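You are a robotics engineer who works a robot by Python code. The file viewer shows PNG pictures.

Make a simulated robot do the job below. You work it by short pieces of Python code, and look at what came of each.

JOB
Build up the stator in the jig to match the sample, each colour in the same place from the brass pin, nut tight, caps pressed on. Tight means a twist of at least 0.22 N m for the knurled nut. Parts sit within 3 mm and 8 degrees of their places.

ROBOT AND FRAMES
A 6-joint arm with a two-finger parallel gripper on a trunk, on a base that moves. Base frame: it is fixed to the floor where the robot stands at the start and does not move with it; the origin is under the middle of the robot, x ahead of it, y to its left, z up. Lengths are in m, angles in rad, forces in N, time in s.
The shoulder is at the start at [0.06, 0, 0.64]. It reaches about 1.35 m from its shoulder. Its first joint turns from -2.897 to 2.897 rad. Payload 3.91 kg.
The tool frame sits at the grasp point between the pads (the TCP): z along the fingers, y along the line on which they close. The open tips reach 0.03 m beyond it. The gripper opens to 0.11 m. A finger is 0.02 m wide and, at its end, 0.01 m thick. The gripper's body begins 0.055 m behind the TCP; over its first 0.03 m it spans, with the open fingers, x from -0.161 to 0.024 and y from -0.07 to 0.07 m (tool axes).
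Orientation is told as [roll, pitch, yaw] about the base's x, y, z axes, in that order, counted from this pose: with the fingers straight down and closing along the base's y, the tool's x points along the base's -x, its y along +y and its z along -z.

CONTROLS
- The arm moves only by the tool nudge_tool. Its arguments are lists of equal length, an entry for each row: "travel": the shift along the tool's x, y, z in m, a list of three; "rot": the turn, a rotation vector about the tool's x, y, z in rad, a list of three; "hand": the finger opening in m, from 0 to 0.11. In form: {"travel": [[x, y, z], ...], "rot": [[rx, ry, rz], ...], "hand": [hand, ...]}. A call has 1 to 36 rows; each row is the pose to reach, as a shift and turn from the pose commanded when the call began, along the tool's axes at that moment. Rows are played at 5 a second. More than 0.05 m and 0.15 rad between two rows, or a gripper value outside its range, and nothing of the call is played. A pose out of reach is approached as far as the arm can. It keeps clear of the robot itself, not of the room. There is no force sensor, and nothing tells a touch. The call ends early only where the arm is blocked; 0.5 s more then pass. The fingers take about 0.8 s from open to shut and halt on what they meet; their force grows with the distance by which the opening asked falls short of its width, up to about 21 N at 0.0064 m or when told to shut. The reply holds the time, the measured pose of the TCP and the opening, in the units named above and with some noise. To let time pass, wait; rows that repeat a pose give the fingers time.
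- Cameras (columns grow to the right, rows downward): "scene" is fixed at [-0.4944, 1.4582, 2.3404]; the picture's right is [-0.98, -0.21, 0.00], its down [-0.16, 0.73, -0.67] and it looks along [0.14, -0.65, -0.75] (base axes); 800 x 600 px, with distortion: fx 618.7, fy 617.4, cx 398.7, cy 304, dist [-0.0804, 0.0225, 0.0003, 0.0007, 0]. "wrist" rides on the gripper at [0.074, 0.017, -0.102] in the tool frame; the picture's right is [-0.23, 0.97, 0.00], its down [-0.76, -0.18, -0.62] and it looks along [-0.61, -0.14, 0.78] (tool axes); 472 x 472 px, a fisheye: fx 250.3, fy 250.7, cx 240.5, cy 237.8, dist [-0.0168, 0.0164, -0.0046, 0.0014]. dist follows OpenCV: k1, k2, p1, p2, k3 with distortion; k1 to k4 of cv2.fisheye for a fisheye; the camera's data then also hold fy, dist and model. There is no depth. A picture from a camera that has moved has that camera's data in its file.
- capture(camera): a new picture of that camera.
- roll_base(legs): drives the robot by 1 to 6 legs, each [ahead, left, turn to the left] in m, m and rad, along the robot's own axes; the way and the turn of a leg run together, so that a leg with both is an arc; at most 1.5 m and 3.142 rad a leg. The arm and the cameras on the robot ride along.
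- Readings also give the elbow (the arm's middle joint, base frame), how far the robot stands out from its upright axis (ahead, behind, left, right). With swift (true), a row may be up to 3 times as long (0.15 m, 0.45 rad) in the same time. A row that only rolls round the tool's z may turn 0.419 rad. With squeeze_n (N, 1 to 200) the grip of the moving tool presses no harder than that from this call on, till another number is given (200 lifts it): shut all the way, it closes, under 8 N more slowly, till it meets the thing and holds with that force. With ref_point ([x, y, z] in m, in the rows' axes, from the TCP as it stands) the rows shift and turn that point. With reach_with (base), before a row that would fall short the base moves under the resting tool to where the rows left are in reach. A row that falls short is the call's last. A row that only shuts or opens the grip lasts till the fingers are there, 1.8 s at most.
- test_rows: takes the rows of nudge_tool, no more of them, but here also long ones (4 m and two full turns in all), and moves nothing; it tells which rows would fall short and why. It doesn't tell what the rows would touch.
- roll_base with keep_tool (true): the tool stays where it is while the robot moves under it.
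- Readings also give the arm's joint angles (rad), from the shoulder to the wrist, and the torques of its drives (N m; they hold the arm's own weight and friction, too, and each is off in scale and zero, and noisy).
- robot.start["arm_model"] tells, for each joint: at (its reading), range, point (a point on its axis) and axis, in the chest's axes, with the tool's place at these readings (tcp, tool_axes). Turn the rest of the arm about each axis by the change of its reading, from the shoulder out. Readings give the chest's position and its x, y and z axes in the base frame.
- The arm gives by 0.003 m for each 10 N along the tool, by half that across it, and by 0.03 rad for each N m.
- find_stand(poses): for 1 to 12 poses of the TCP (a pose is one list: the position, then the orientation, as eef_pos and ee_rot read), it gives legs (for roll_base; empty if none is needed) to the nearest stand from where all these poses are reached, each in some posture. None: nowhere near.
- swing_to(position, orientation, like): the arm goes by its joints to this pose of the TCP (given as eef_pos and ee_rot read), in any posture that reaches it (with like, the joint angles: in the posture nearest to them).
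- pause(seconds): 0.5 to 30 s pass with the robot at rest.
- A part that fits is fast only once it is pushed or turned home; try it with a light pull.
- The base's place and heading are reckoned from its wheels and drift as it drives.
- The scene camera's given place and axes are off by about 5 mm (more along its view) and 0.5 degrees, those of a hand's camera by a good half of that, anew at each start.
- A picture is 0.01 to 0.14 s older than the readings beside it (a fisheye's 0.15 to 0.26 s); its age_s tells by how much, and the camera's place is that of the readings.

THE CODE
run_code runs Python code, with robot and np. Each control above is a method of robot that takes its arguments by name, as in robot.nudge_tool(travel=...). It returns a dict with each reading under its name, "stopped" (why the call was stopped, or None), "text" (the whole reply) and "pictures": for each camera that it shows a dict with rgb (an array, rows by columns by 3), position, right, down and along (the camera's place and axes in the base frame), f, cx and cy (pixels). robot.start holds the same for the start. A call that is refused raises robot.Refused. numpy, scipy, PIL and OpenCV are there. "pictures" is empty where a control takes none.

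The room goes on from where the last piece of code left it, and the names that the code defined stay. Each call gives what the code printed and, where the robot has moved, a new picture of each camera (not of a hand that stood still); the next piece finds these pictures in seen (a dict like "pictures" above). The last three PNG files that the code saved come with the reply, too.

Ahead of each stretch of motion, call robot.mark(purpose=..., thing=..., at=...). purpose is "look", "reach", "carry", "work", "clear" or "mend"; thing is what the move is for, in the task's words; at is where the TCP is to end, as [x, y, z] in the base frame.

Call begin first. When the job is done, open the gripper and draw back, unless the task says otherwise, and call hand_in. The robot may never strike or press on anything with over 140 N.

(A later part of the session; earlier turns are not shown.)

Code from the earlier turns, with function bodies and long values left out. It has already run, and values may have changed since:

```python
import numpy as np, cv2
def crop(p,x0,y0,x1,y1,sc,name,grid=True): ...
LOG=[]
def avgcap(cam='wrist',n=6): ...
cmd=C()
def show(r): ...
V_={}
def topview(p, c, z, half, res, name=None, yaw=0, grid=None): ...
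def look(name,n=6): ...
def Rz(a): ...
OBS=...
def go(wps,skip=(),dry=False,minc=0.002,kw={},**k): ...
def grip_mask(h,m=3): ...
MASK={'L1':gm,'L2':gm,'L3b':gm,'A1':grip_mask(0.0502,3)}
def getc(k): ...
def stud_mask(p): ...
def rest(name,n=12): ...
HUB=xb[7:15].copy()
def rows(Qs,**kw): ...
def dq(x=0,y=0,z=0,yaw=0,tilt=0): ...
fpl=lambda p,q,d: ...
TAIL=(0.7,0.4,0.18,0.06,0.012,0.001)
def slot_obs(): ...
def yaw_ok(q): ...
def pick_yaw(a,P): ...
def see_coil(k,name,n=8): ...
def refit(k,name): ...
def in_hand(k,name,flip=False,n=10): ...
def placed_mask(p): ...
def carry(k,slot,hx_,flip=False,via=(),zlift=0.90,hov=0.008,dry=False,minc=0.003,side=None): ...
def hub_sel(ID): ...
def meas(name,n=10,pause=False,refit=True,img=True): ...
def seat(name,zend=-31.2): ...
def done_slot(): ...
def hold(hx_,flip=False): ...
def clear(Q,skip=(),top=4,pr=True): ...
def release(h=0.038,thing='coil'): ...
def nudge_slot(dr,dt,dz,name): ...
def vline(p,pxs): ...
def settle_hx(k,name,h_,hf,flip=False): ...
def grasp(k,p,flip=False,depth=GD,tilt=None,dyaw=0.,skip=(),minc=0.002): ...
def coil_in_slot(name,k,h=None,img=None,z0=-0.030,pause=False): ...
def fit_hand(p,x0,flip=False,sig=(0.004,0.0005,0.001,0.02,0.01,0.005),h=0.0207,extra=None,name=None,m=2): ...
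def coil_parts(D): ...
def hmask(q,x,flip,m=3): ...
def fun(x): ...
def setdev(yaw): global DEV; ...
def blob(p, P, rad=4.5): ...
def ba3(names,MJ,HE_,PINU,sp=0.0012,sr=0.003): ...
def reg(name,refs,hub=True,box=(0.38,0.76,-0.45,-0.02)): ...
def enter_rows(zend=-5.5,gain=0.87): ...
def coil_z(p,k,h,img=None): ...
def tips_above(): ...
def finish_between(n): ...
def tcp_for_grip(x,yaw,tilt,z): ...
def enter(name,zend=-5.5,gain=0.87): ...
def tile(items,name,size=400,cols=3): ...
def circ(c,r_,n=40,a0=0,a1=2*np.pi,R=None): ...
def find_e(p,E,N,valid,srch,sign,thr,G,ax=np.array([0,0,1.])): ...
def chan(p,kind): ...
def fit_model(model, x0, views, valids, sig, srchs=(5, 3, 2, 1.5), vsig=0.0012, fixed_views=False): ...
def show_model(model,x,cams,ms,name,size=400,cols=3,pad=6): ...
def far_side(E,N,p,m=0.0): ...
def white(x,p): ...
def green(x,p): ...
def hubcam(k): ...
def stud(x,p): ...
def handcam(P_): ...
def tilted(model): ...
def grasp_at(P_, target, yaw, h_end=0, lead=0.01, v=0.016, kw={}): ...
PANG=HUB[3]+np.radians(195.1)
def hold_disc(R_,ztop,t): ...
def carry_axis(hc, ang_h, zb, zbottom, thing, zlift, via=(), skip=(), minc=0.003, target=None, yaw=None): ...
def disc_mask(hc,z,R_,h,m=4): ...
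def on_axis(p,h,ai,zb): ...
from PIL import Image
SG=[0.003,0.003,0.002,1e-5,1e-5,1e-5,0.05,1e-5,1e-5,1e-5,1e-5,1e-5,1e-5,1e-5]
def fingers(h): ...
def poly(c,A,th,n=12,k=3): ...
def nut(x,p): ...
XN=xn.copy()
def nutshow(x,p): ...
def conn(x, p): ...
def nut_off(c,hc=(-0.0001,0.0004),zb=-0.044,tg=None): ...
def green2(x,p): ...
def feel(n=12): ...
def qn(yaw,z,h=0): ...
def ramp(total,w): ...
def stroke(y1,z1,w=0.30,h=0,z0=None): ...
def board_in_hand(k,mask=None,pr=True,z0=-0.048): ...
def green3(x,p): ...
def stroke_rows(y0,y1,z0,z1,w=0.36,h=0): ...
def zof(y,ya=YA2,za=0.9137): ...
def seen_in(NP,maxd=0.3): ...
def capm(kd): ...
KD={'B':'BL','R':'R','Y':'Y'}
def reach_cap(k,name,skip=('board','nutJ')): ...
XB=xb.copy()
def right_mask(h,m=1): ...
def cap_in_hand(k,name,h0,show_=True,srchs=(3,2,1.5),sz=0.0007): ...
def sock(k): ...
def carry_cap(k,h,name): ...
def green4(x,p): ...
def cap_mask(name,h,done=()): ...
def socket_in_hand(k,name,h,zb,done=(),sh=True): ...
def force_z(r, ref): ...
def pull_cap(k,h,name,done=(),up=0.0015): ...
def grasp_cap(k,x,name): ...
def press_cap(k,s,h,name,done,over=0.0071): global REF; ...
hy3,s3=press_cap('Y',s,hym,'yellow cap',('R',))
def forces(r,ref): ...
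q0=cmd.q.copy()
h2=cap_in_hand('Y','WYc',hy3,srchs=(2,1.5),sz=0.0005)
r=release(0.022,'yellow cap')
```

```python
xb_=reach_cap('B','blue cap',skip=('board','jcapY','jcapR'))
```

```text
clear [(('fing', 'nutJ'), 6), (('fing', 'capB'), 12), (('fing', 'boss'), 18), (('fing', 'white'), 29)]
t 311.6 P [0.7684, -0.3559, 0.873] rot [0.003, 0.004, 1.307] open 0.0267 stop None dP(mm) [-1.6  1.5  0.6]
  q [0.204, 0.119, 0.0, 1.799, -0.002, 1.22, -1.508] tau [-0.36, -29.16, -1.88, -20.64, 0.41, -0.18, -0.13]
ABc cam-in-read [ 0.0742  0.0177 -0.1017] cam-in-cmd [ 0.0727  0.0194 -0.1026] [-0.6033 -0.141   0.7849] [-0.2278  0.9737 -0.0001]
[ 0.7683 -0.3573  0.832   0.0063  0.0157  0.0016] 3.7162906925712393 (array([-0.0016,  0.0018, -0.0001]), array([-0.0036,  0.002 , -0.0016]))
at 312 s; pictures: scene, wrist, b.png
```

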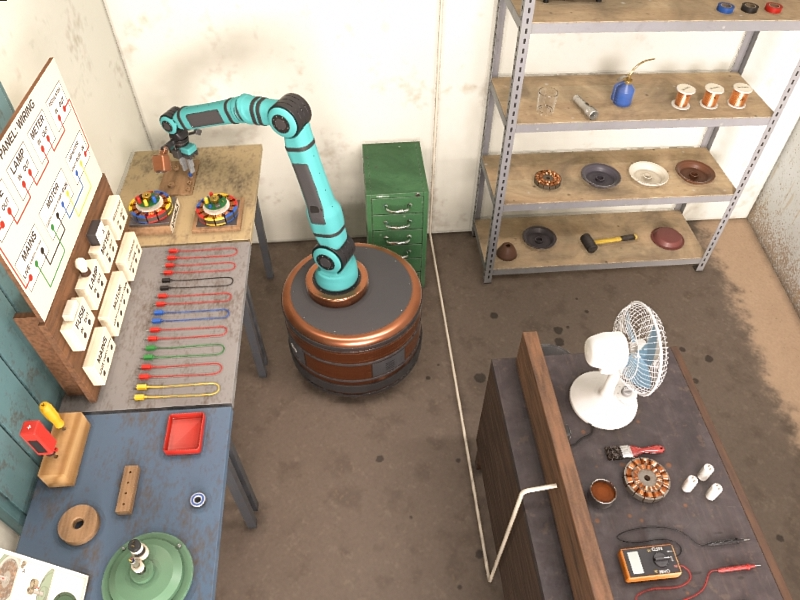

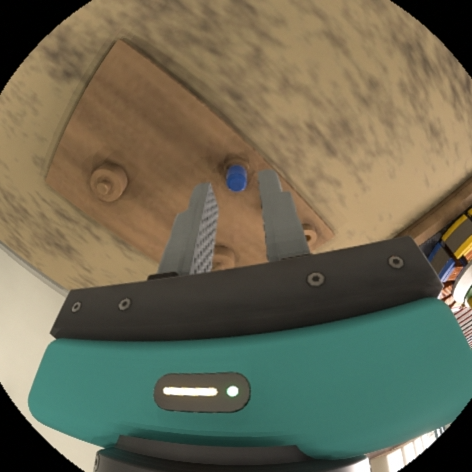

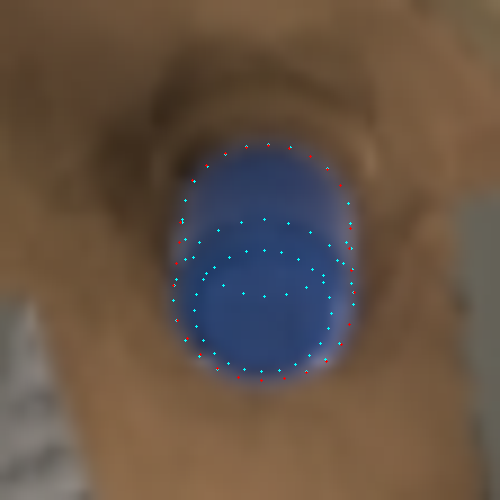

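```python
hb_c=grasp_cap('B',xb_,'blue cap')
r=carry_cap('B',hb_c,'blue cap')
p=rest('HBc')
hb2=cap_in_hand('B','HBc',hb_c,srchs=(2,1.5),sz=0.0003)
s,x=socket_in_hand('B','HBc',hb2,-0.056,done=('R','Y'))
```

```text
t 313.6 P [0.7706, -0.3561, 0.851] rot [0.003, 0.004, 1.307] open 0.0119 stop None dP(mm) [-0.2  1.1 -0.1]
  q [0.204, 0.131, 0.0, 1.826, -0.002, 1.183, -1.508] tau [-0.81, -29.62, -2.27, -19.89, 0.46, -0.01, -0.05]
GBc cam-in-read [ 0.0744  0.0185 -0.1021] cam-in-cmd [ 0.0729  0.0189 -0.1024] [-0.6058 -0.1413  0.7829] [-0.2291  0.9734 -0.0016]
GBc cap in hand [ -0.94   0.26 -19.39] 9.9
clear [(('fing', 'nutJ'), 6), (('held', 'nutJ'), 6), (('fing', 'jcapY'), 6), (('held', 'jcapY'), 11)]
t 316.7 P [0.5678, -0.1278, 0.924] rot [0.003, 0.004, 1.307] open 0.0119 stop None dP(mm) [-1.1  1.6 -1.3]
  q [-0.22, -0.241, 0.0, 2.068, -0.002, 1.312, -1.084] tau [-0.18, -8.52, -1.33, -19.88, 0.49, -0.23, -0.13]
HBc cam-in-read [ 0.0736  0.017  -0.1035] cam-in-cmd [ 0.0719  0.0184 -0.1025] [-0.6049 -0.1417  0.7836] [-0.228   0.9737  0.0001]
HBc cap in hand [ -0.59   0.56 -19.39] 5.7
HBc socket top in hand [ -0.56   1.12 -49.17] board ang 0.0017 cost 23.4 gap 14.1 off [0.03 0.55]
at 317 s; pictures: scene, wrist, b.png, a.png
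```

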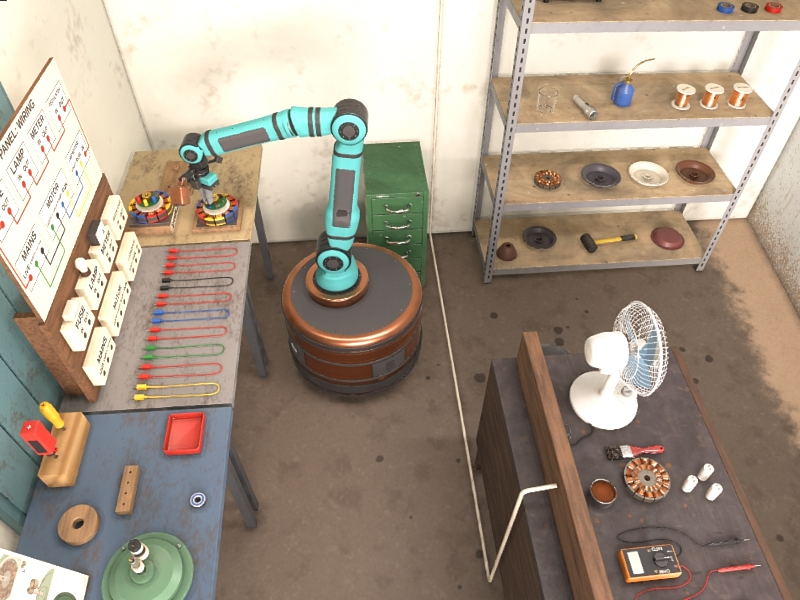

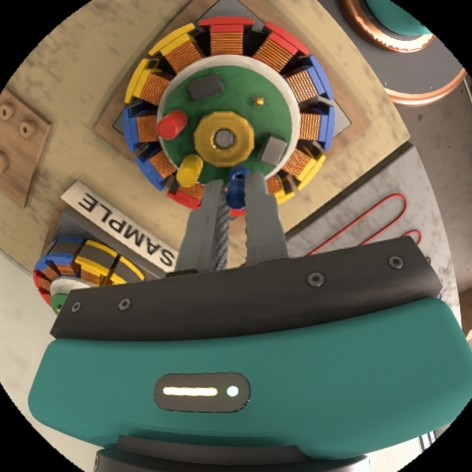

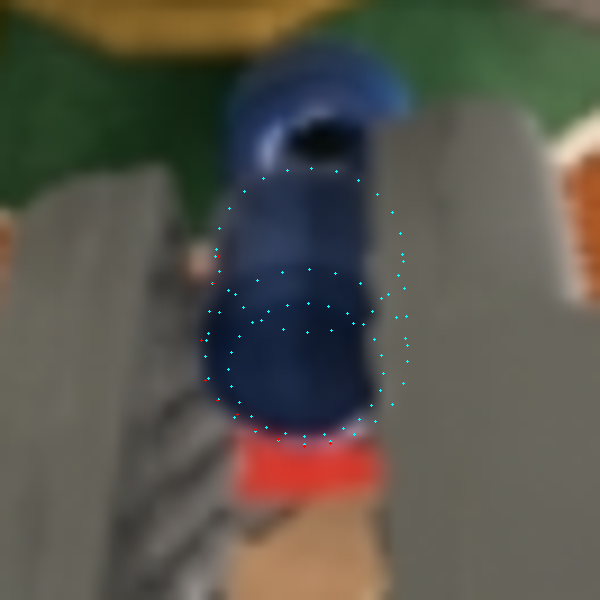

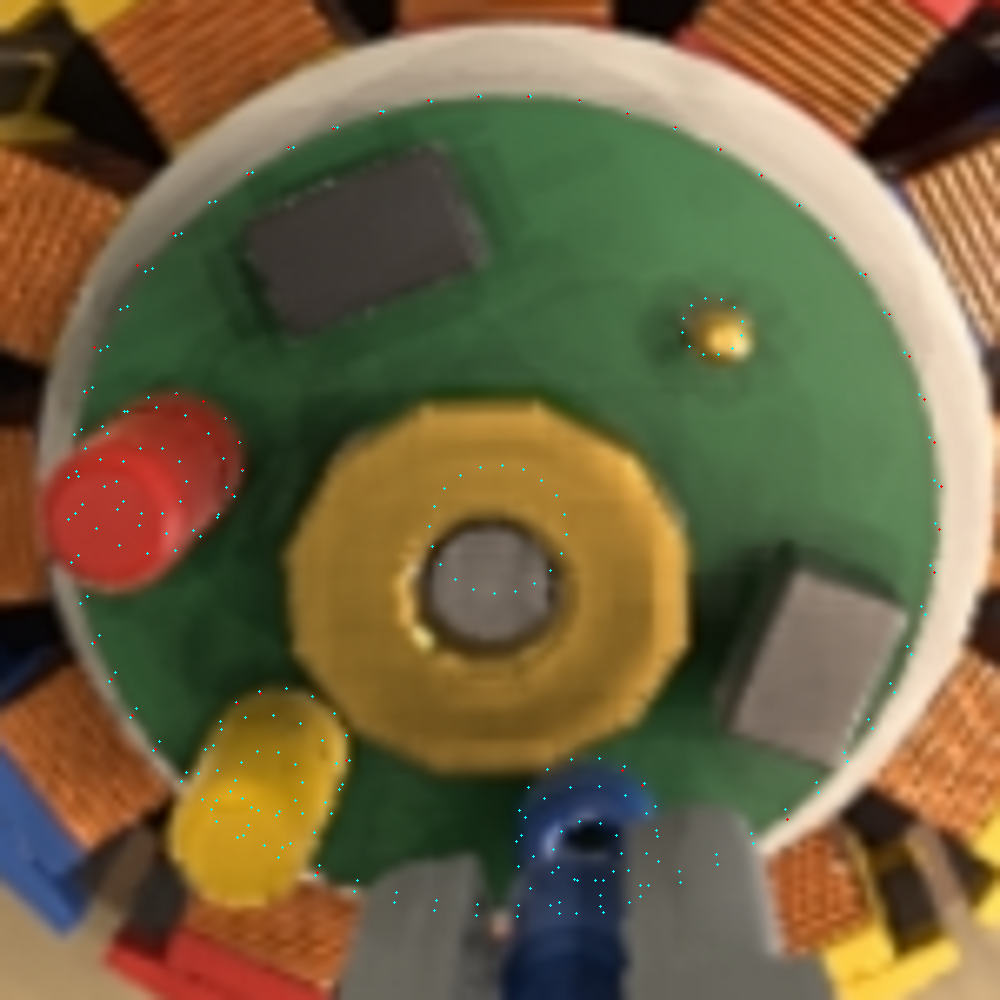

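```python
def press_cap(k,s,h,name,done,over=0.0073):
    global REF
    REF=[LOG[-1],LOG[-2]];q0=cmd.q.copy();d=Rz(q0[3])@np.r_[(s[:2]-h[:2])*0.9,0];gap=h[2]-0.0157-s[2]
    robot.mark(purpose='work',thing=name,at=(q0+dq(d[0],d[1],-gap))[:3].tolist())
    zs=[0.002,0.005,0.008,gap-0.003,gap-0.001,gap+0.0015,gap+0.0045,gap+over,gap+over]
    r=rows([q0+dq(d[0],d[1],-z) for z in zs]);forces(r,REF)
    nm='P'+k+'c';p=look(nm,10);h2=cap_in_hand(k,nm,h,srchs=(2,1.5),sz=0.0005);s2,x2=socket_in_hand(k,nm,h2,-0.0435,done=done,sh=False);return h2,s2
hbm=(hb_c+hb2)/2
hb3,s3=press_cap('B',s,hbm,'blue cap',('R','Y'))
gap=hb3[2]-0.0157-s3[2]
if gap<0.0013:
    q0=cmd.q.copy();d=LOG[-1]['eef_pos'][2]-q0[2]
    robot.mark(purpose='work',thing='blue cap',at=[q0[0],q0[1],q0[2]+d])
    r=rows([q0+dq(0,0,z) for z in (d*0.6,d,d+0.0022)])
    p=rest('TBc');show(LOG[-1]);forces(LOG[-1],REF)
    h2=cap_in_hand('B','TBc',hb3,srchs=(2,1.5),sz=0.0005);socket_in_hand('B','TBc',h2,-0.0425,done=('R','Y'),sh=False)
    Image.fromarray(np.hstack([crop(V_[k],205,155,275,225,10,'a.png') for k in('PBc','TBc')])).save('a.png')
else: crop(V_['PBc'],205,155,275,225,10,'a.png')
```

```text
t 319.1 P [0.5658, -0.1276, 0.9121] rot [-0.002, 0.001, 1.307] open 0.0119 stop None dP(mm) [-2.6  1.5  8.2]
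  q [-0.22, -0.236, 0.0, 2.093, 0.0, 1.283, -1.084] tau [-0.88, -0.23, -1.59, -9.97, 0.2, -0.07, -0.05]
Fz(up on tool), F(toward robot) [18.7 -0.4] [-0.57  8.28 -0.36 10.17 -0.18  0.12  0.08]
PBc cam-in-read [ 0.0733  0.0163 -0.1028] cam-in-cmd [ 0.0725  0.0194 -0.111 ] [-0.6075 -0.1443  0.7811] [-0.2273  0.9738  0.0031]
PBc cap in hand [ -0.66   0.52 -19.38] 1.0
PBc socket top in hand [ -1.01   0.75 -35.5 ] board ang 0.0075 cost 17.8 gap 0.4 off [-0.35  0.23]
t 320.2 P [0.5677, -0.1283, 0.9144] rot [0.002, 0.001, 1.307] open 0.0118 stop None dP(mm) [-0.7  0.8  0.1]
  q [-0.22, -0.237, 0.0, 2.087, -0.002, 1.292, -1.084] tau [-0.47, -8.35, -2.12, -20.37, 0.22, -0.18, -0.12]
TBc cam-in-read [ 0.0735  0.0177 -0.1026] cam-in-cmd [ 0.0728  0.0184 -0.1027] [-0.6047 -0.1419  0.7837] [-0.2289  0.9734 -0.0003]
t 320.7 P [0.5677, -0.1283, 0.9143] rot [0.002, 0.001, 1.307] open 0.0118 stop None dP(mm) [-0.7  0.8  0. ]
  q [-0.222, -0.237, 0.0, 2.087, -0.002, 1.292, -1.084] tau [-0.09, -9.32, -1.71, -20.64, 0.46, -0.19, -0.19]
Fz(up on tool), F(toward robot) [-1.3 -0.3] [ 0.22 -0.8  -0.48 -0.5   0.08  0.01 -0.06]
TBc cap in hand [ -0.36   0.42 -19.29] 4.0
TBc socket top in hand [ -0.81   0.68 -38.12] board ang 0.0069 cost 14.2 gap 3.1 off [-0.45  0.26]
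at 321 s; pictures: scene, wrist, b.png, a.png
```

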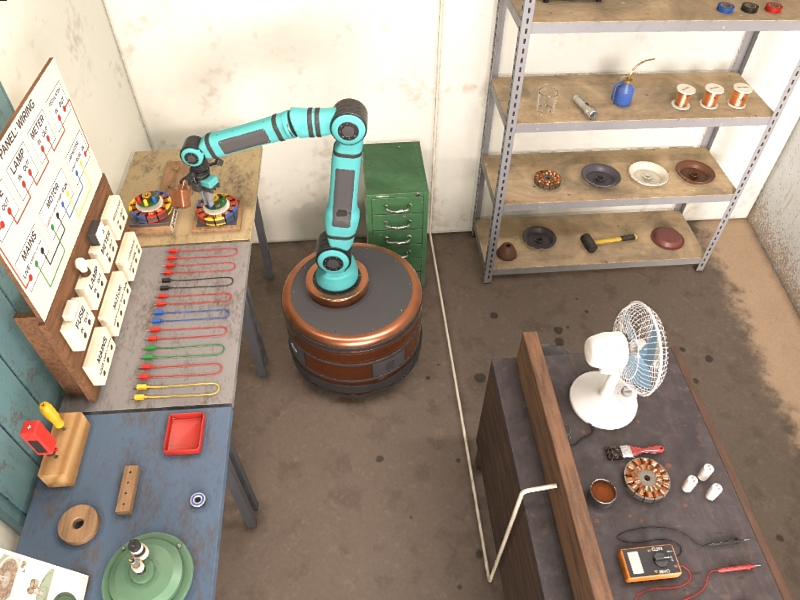

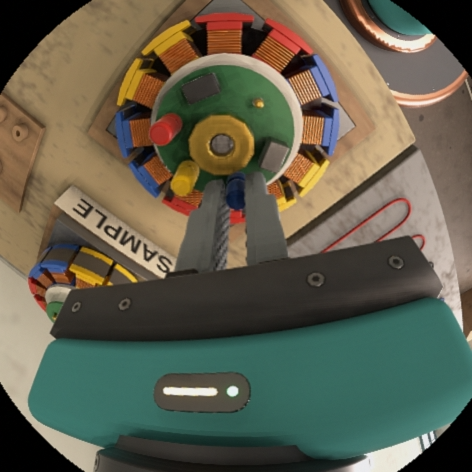

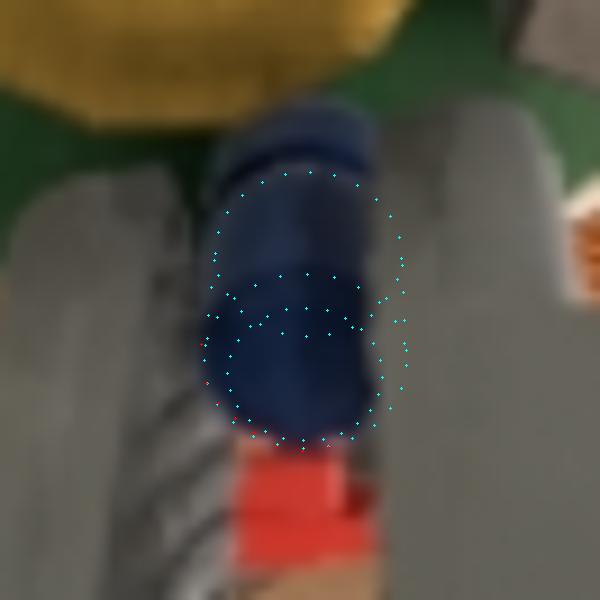

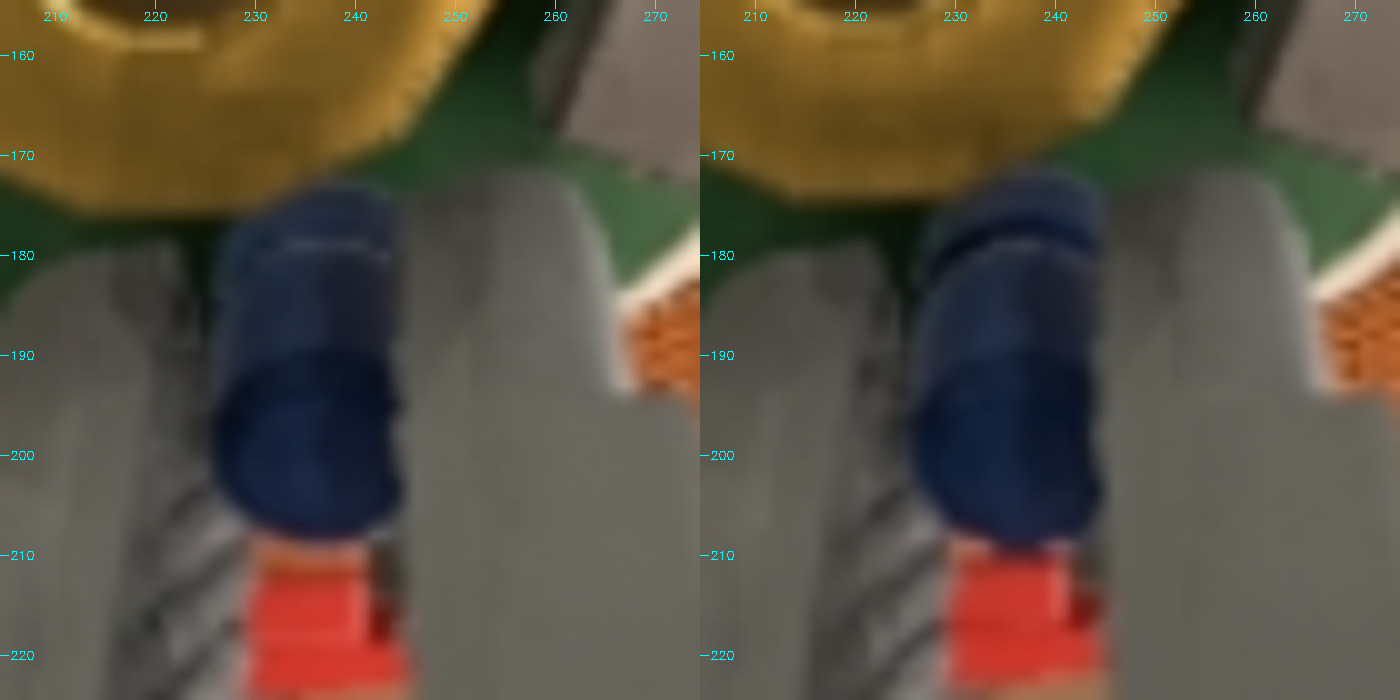

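```python
q0=cmd.q.copy();zs_=q0[2]-0.0033   # commanded height at which it just sits
d=Rz(q0[3])@np.array([-0.0002,0.0002,0])
robot.mark(purpose='mend',thing='blue cap',at=[q0[0],q0[1],zs_])
r=rows([q0+dq(d[0],d[1],z) for z in (0.004,0.008,0.0085,0.005,0.001,-0.002,-0.005,-0.008,-0.011,-0.0133,-0.0133,-0.0133)]);forces(r,REF)
p=look('QBc',10);hb4=cap_in_hand('B','QBc',hb3,srchs=(2,1.5),sz=0.0005);s4,x4=socket_in_hand('B','QBc',hb4,-0.0425,done=('R','Y'),sh=False)
Image.fromarray(np.hstack([crop(V_[k],205,155,275,225,10,'a.png') for k in('PBc','QBc')])).save('a.png')
```

```text
t 323.1 P [0.5665, -0.1278, 0.9074] rot [0.0, -0.001, 1.307] open 0.0119 stop None dP(mm) [-1.6  1.4  6.4]
  q [-0.22, -0.234, 0.0, 2.096, 0.0, 1.278, -1.084] tau [0.78, 0.02, -1.93, -9.83, 0.38, -0.4, -0.08]
Fz(up on tool), F(toward robot) [19.3  0.5] [ 1.09  8.54 -0.7  10.31 -0.01 -0.2   0.05]
QBc cam-in-read [ 0.0745  0.016  -0.1045] cam-in-cmd [ 0.0736  0.018  -0.1108] [-0.6069 -0.143   0.7818] [-0.226   0.9741  0.0027]
QBc cap in hand [  0.63   0.   -19.21] 5.3
QBc socket top in hand [ -0.97   0.79 -33.2 ] board ang 0.009 cost 21.7 gap -1.7 off [-1.6   0.79]
at 323 s; pictures: scene, wrist, b.png, a.png
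```

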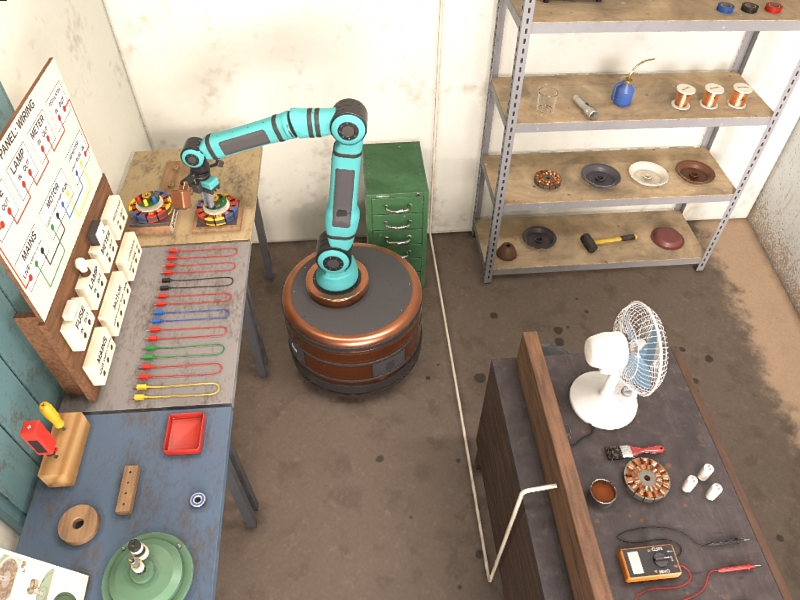

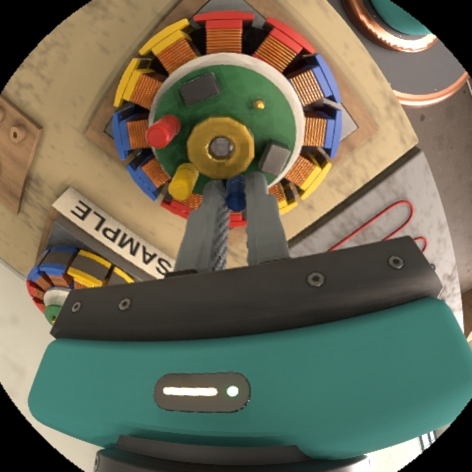

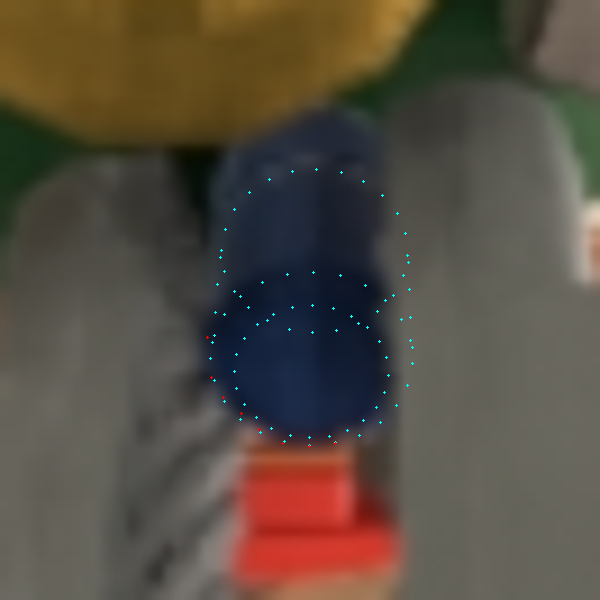

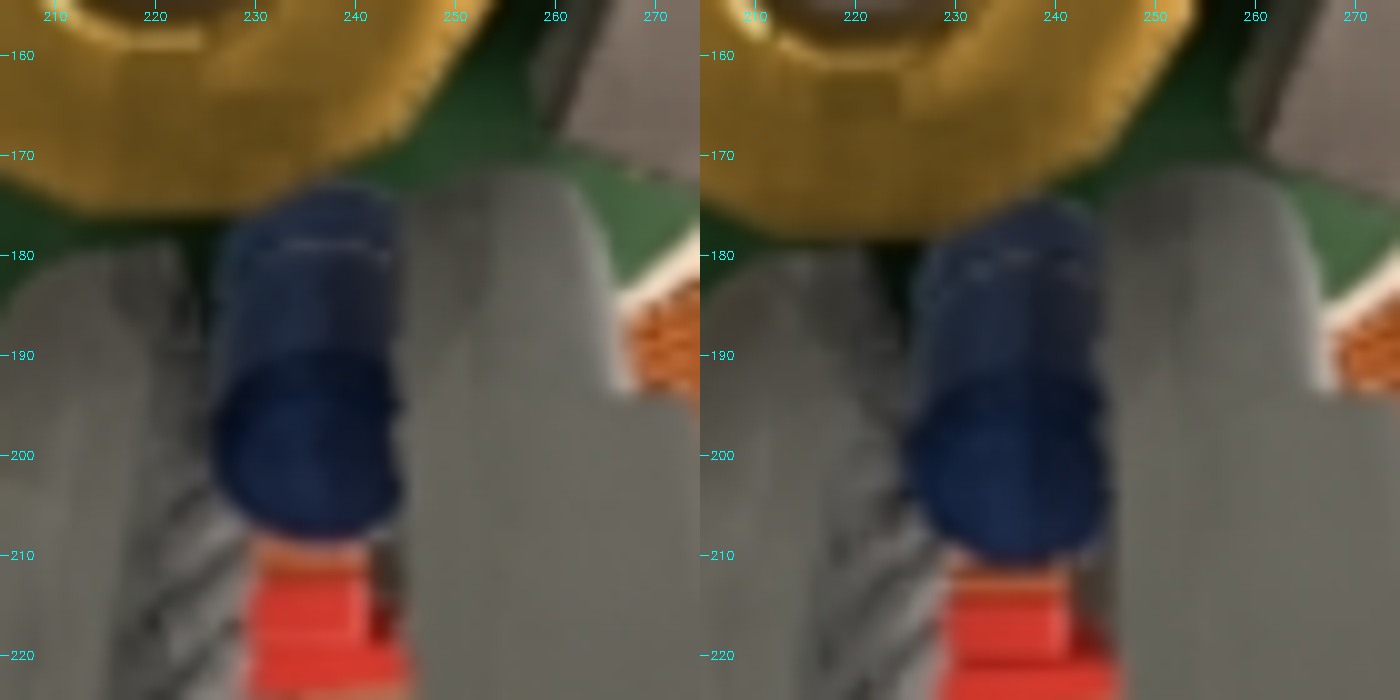

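```python
q0=cmd.q.copy()
robot.mark(purpose='work',thing='blue cap',at=[q0[0],q0[1],q0[2]+0.007])
r=rows([q0+dq(0,0,z) for z in (0.004,0.007,0.0085)])
p=rest('UBc');show(LOG[-1]);forces(LOG[-1],REF)
h0=hb3.copy();h0[2]=-0.017
h2=cap_in_hand('B','UBc',h0,srchs=(2,1.5),sz=0.0005);socket_in_hand('B','UBc',h2,-0.0405,done=('R','Y'),sh=False)
Image.fromarray(np.hstack([crop(V_[k],205,155,275,225,10,'a.png') for k in('QBc','UBc')])).save('a.png')
```

```text
t 324.0 P [0.5665, -0.1278, 0.9075] rot [0.002, 0.001, 1.307] open 0.0118 stop None dP(mm) [-1.6  1.4 -2. ]
  q [-0.22, -0.236, 0.0, 2.096, 0.0, 1.281, -1.084] tau [-0.6, -8.86, -2.08, -20.71, 0.18, -0.26, -0.06]
UBc cam-in-read [ 0.0745  0.0161 -0.1044] cam-in-cmd [ 0.0735  0.0179 -0.1025] [-0.6058 -0.1416  0.7829] [-0.2262  0.9741  0.0012]
t 324.5 P [0.5665, -0.1278, 0.9075] rot [0.002, 0.001, 1.307] open 0.0118 stop None dP(mm) [-1.6  1.4 -2. ]
  q [-0.22, -0.236, 0.0, 2.096, -0.002, 1.281, -1.084] tau [0.0, -9.18, -1.48, -21.17, 0.39, -0.18, -0.3]
Fz(up on tool), F(toward robot) [-1.7  0.1] [ 0.31 -0.66 -0.25 -1.03  0.01  0.02 -0.17]
UBc cap in hand [ -0.34   0.42 -16.97] 1.3
UBc socket top in hand [ -0.94   0.8  -32.88] board ang 0.0102 cost 13.4 gap 0.2 off [-0.59  0.37]
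at 324 s; pictures: scene, wrist, b.png, a.png
```

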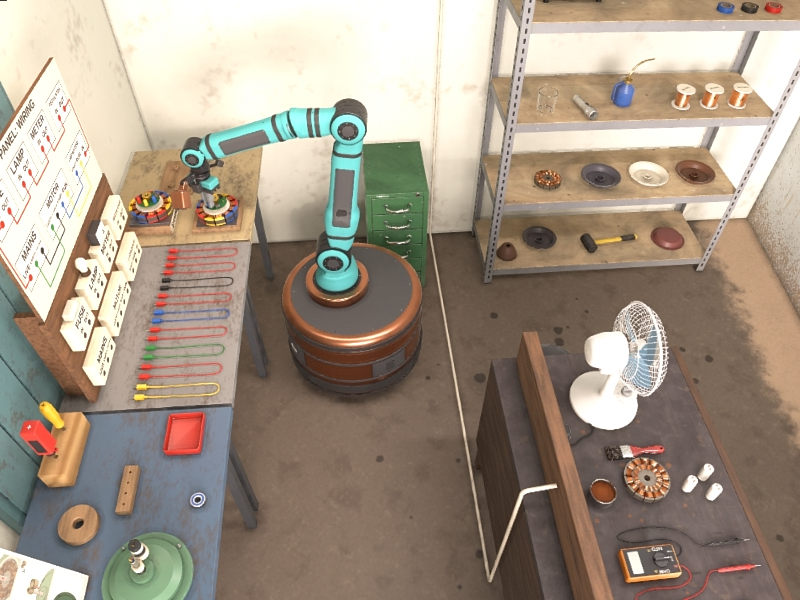

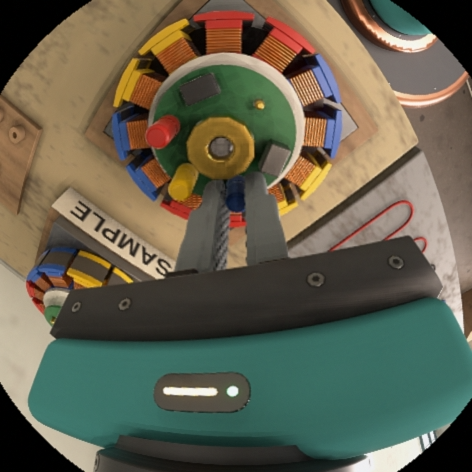

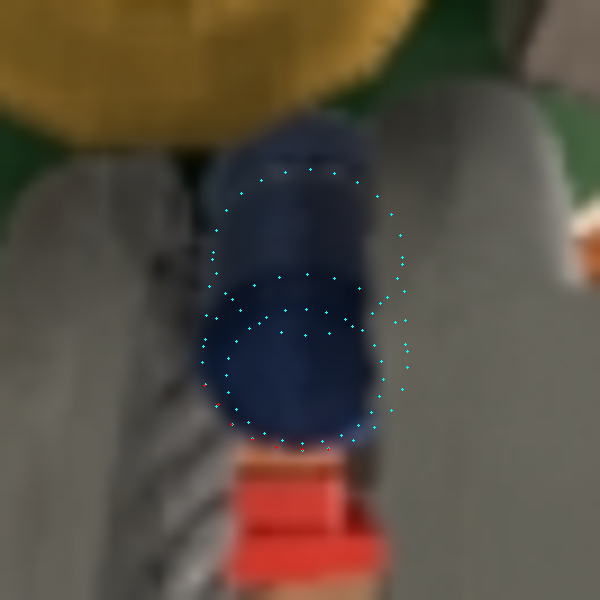

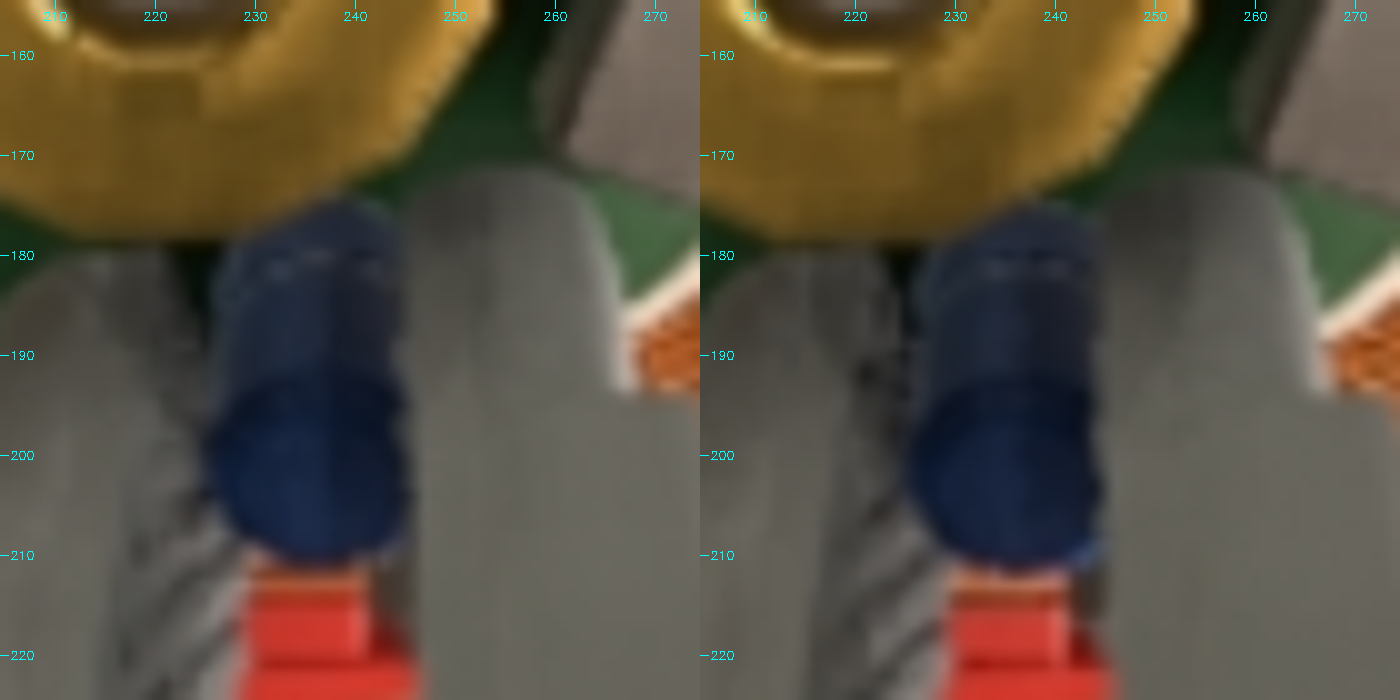

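```python
q0=cmd.q.copy()
r=rows([q0+dq(0,0,0.0011)]);forces(r,REF)
p=rest('WBc');show(LOG[-1]);forces(LOG[-1],REF)
h2=cap_in_hand('B','WBc',h2,srchs=(2,1.5),sz=0.0005);socket_in_hand('B','WBc',h2,-0.0405,done=('R','Y'),sh=False)
Image.fromarray(np.hstack([crop(V_[k],205,155,275,225,10,'a.png') for k in('UBc','WBc')])).save('a.png')
```

```text
t 324.9 P [0.5665, -0.1278, 0.9075] rot [0.002, 0.001, 1.307] open 0.0118 stop None dP(mm) [-1.6  1.4 -3.1]
  q [-0.22, -0.236, 0.0, 2.096, -0.002, 1.281, -1.082] tau [0.32, -10.02, -1.12, -21.81, 0.42, -0.21, -0.14]
Fz(up on tool), F(toward robot) [-3.2 -0.1] [ 0.63 -1.5   0.1  -1.67  0.03 -0.01 -0.01]
WBc cam-in-read [ 0.0745  0.0161 -0.1045] cam-in-cmd [ 0.0735  0.0179 -0.1015] [-0.6057 -0.1418  0.7829] [-0.2262  0.9741  0.0014]
t 325.4 P [0.5665, -0.1278, 0.9075] rot [0.002, 0.001, 1.307] open 0.0118 stop None dP(mm) [-1.6  1.4 -3.1]
  q [-0.222, -0.236, 0.0, 2.096, -0.002, 1.281, -1.082] tau [0.03, -10.57, -1.31, -21.96, 0.36, -0.07, -0.11]
Fz(up on tool), F(toward robot) [-4.  -0.7] [ 0.34 -2.05 -0.08 -1.82 -0.03  0.12  0.02]
WBc cap in hand [ -0.43   0.36 -16.92] 2.1
WBc socket top in hand [ -0.9    0.74 -32.76] board ang 0.0086 cost 12.3 gap 0.1 off [-0.47  0.38]
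at 325 s; pictures: scene, wrist, b.png, a.png
```

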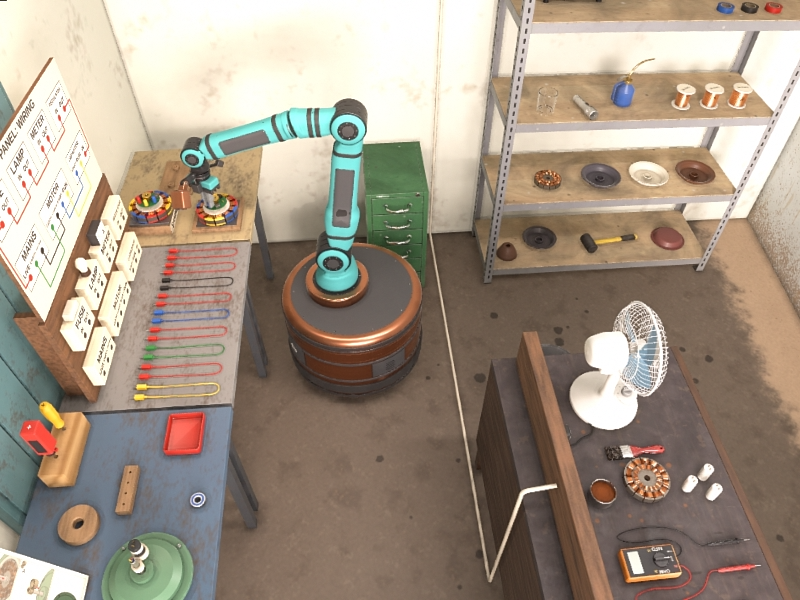

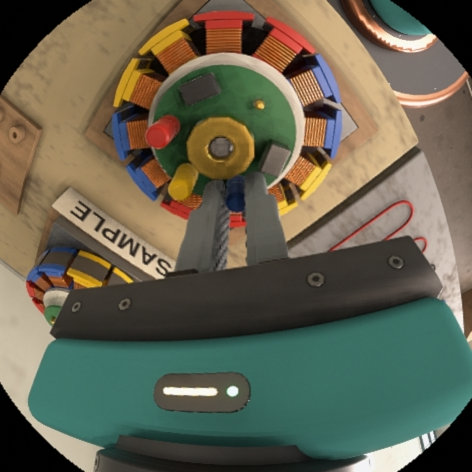

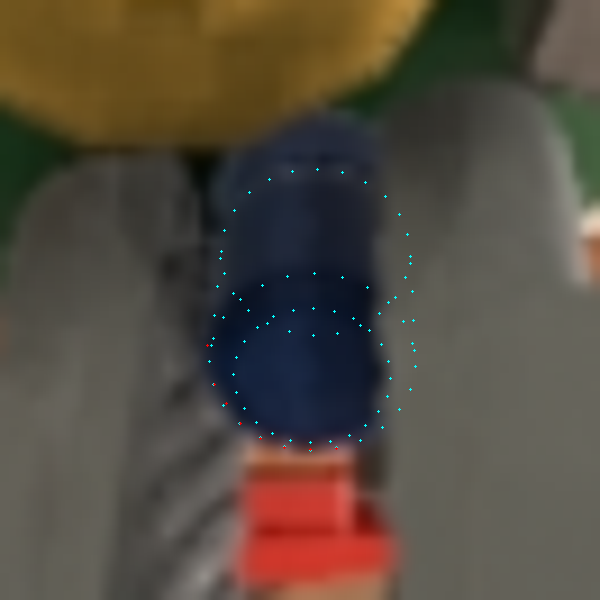

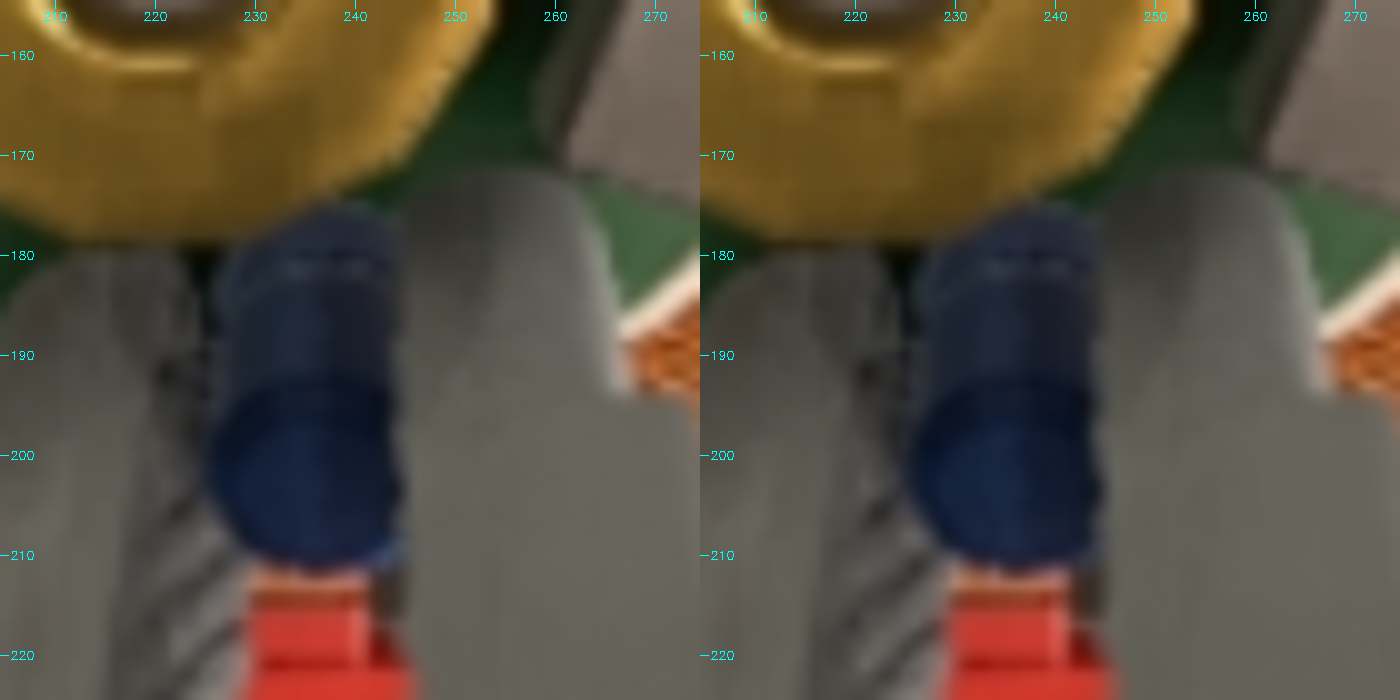

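```python
r=release(0.018,'blue cap')
q0=cmd.q.copy();OBS['jcapB']=(*sock('B'),0.0062,0.8935)
Pe=np.array([q0[0]-0.01,q0[1]-0.005,1.01])
robot.mark(purpose='clear',thing='stator',at=Pe.tolist())
r=go([[q0[0],q0[1],0.945,q0[3],0,0.018],[*Pe,q0[3],0,0.07]],tail=TAIL,skip=('board','jcapB','jcapY'))
p=look('END',14)
Image.fromarray(p['rgb']).resize((1180,1180),Image.BICUBIC).save('a.png')
sc=avgcap('scene',10);Image.fromarray(sc['rgb'][135:255,110:270]).resize((1280,960),Image.BICUBIC).save('b.png')
```

```text
t 325.9 P [0.567, -0.1276, 0.9093] rot [-0.002, 0.001, 1.307] open 0.0169 stop None dP(mm) [-1.1  1.6 -1.3]
  q [-0.222, -0.237, 0.0, 2.096, -0.002, 1.279, -1.082] tau [-0.08, -8.23, -1.31, -19.46, 0.55, 0.88, -0.12]
clear [(('fing', 'nutJ'), 5), (('fing', 'boss'), 15), (('fing', 'white'), 26), (('fing', 'hub'), 30)]
t 328.3 P [0.557, -0.1334, 1.0092] rot [0.0, 0.001, 1.307] open 0.0699 stop None dP(mm) [-1.1  0.8 -0.8]
  q [-0.215, -0.274, 0.0, 1.943, 0.0, 1.47, -1.091] tau [-0.5, -7.8, -2.42, -21.08, 0.31, -0.23, -0.16]
END cam-in-read [ 0.0729  0.0177 -0.1034] cam-in-cmd [ 0.0723  0.0191 -0.1027] [-0.6073 -0.1431  0.7815] [-0.2291  0.9734  0.0002]
at 328 s; pictures: scene, wrist, a.png, b.png
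```

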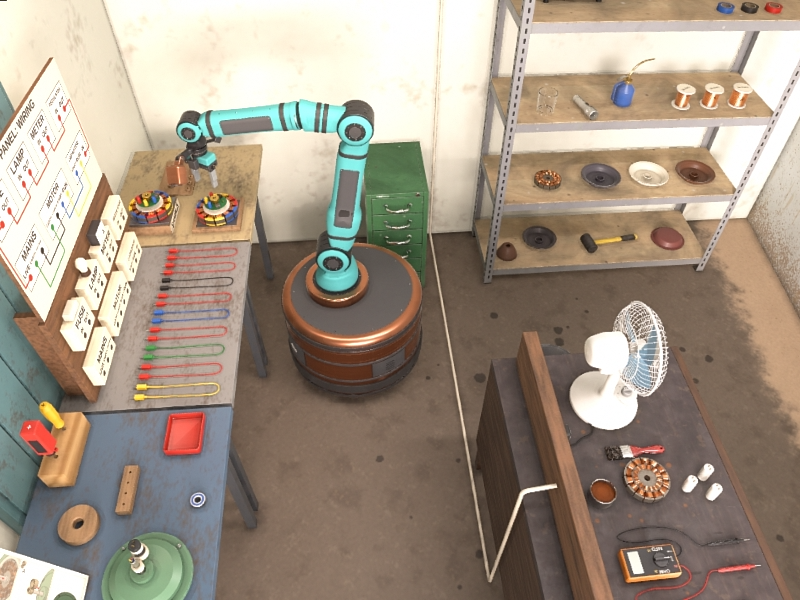

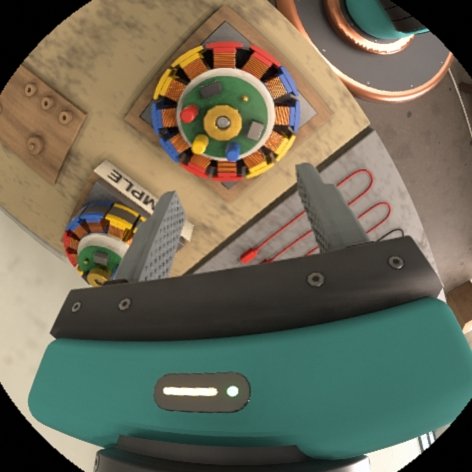

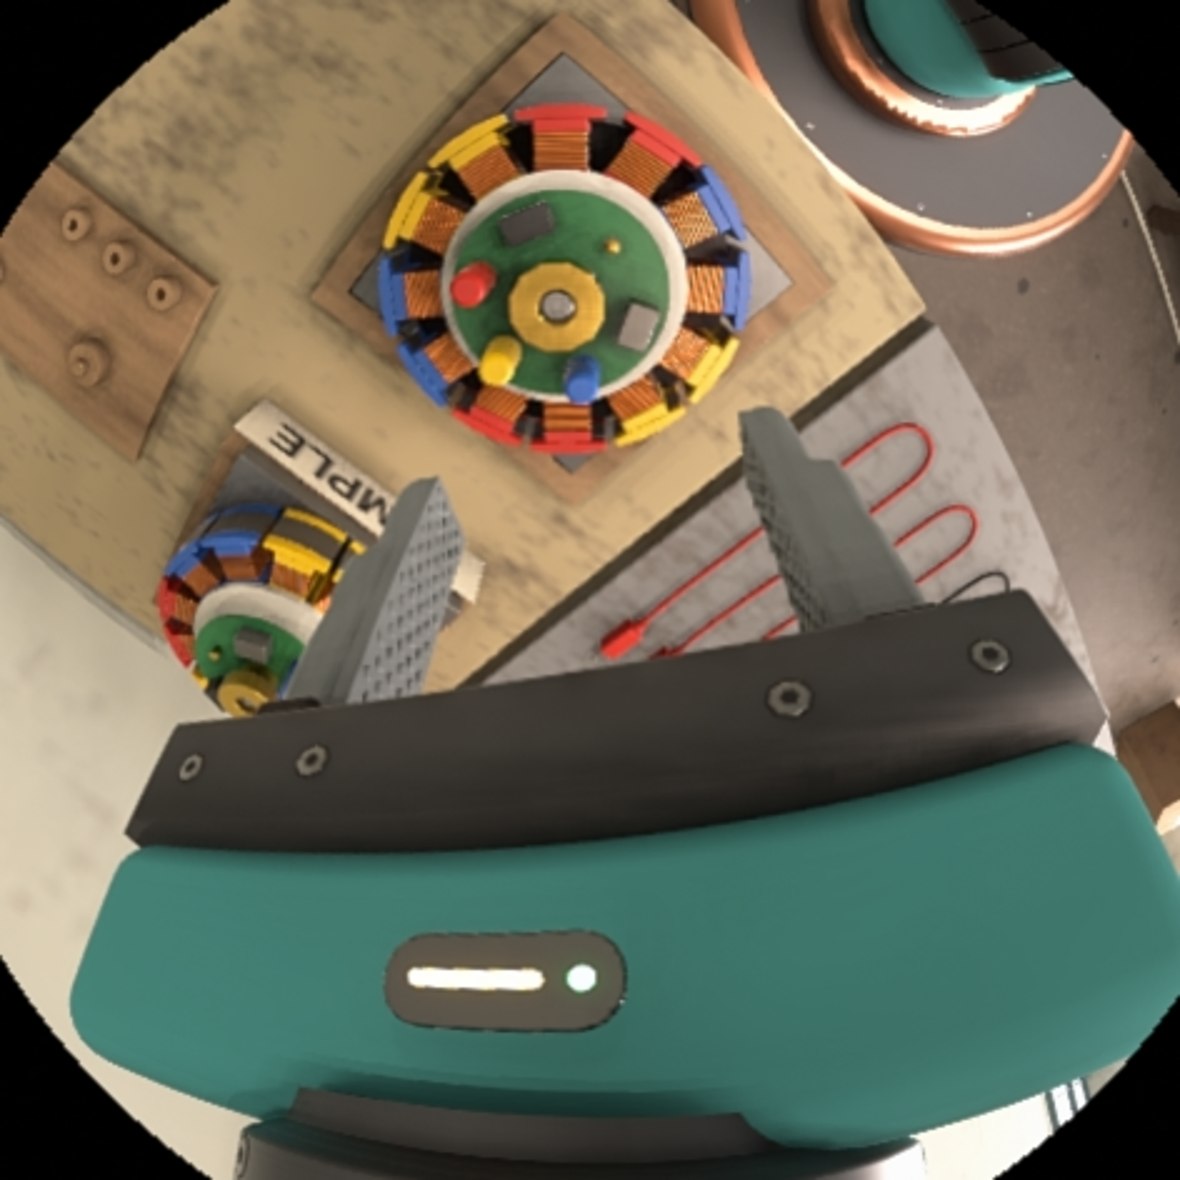

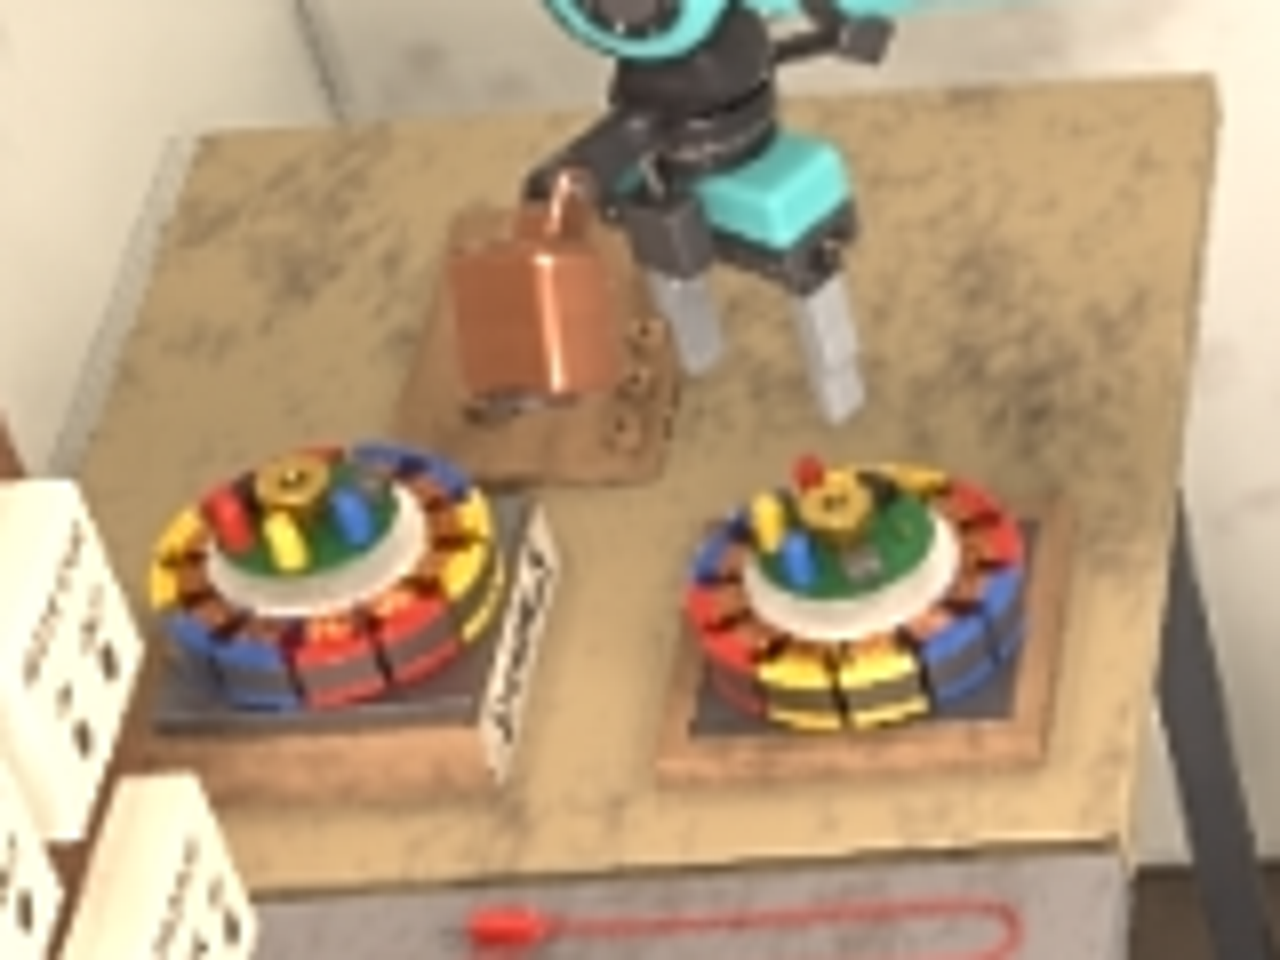

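```python
p=V_['END'];MASK['END']=grip_mask(0.07)
c=reg('END',['HN','H6','HW','IW','H7','E7','H5','H4'],hub=False)
def green5(x,p):
    o=green4(x,p)
    for i in(4,6,8):o[i]=o[i][:5]+(np.zeros(16,bool),)+o[i][6:]
    return o
xb,cams,ms,o=fit_model(green5,XB.copy(),[c],[MASK['END']],[0.003,0.003,0.001]+SG[3:],fixed_views=True,srchs=(2,1.5))
print('board',np.round((xb[:3]-np.r_[HUB[:2],0])*1000,2),'ang deg',round(np.degrees(xb[6]-PANG),2))
ims=[]
for k,j in(('R',-1),('Y',0),('B',1)):
    a=xb[6]+np.pi+j*1.0472;s=xb[:2]+0.032*np.array([np.cos(a),np.sin(a)])
    x,cams,ms,o=fit_model(capm(KD[k]),np.r_[s,xb[2]+0.0235,0.0063,0.0235,0.0015],[c],[MASK['END']],[0.0004,0.0004,0.003,0.0003,0.003,1e-5],fixed_views=True,srchs=(2,1.5))
    print(k,'off',np.round((x[:2]-s)*1000,2),'top over board',round((x[2]-xb[2])*1000,1),round(o.cost,1))
x,cams,ms,o=fit_model(nut,np.r_[HUB[:2],0.8915,XN[3],0.03,XN[5:]],[c],[MASK['END']],[0.0005,0.0005,0.003,1e-5,0.3,1e-5,1e-5],fixed_views=True,srchs=(2,1.5,1.5));print('nut',np.round((x[:3]-np.r_[HUB[:2],xb[2]])*1000,1))
print([(k,V_[k]['cP']) for k in('L1','L2','L3','L3b')])
SC=np.array(OBS['sample ring'][:2]);sp=np.array(OBS['sample pin'][:2])-SC;SANG=np.arctan2(sp[1],sp[0])
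A=topview(c,HUB[:2],0.856,0.095,0.0003,yaw=PANG)
B=topview(getc('L3b'),SC,0.892,0.095,0.0003,yaw=SANG);C=topview(getc('L2'),SC,0.892,0.095,0.0003,yaw=SANG)
Image.fromarray(np.hstack([A,B,C])).save('a.png')
crop(p,175,85,270,175,10,'b.png');
```

```text
reg {'HN': 63, 'H6': 75, 'HW': 141, 'IW': 136, 'H7': 26, 'E7': 25, 'H5': 146, 'H4': 6} [ 1.31 -1.08 -0.36  6.8   0.2   2.19]
board [ -0.25  -0.32 868.88] ang deg 0.25
R off [-0.15  0.02] top over board 21.3 6.7
Y off [ 0.02 -0.17] top over board 22.3 8.4
B off [-0.34  0.25] top over board 24.0 10.7
nut [-1.5 -0.9 25. ]
[('L1', array([ 0.6 , -0.38,  1.  ])), ('L2', array([ 0.6  , -0.165,  0.945])), ('L3', array([ 0.825, -0.125,  0.975])), ('L3b', array([ 0.825, -0.125,  0.975]))]
at 328 s; pictures: a.png, b.png
```

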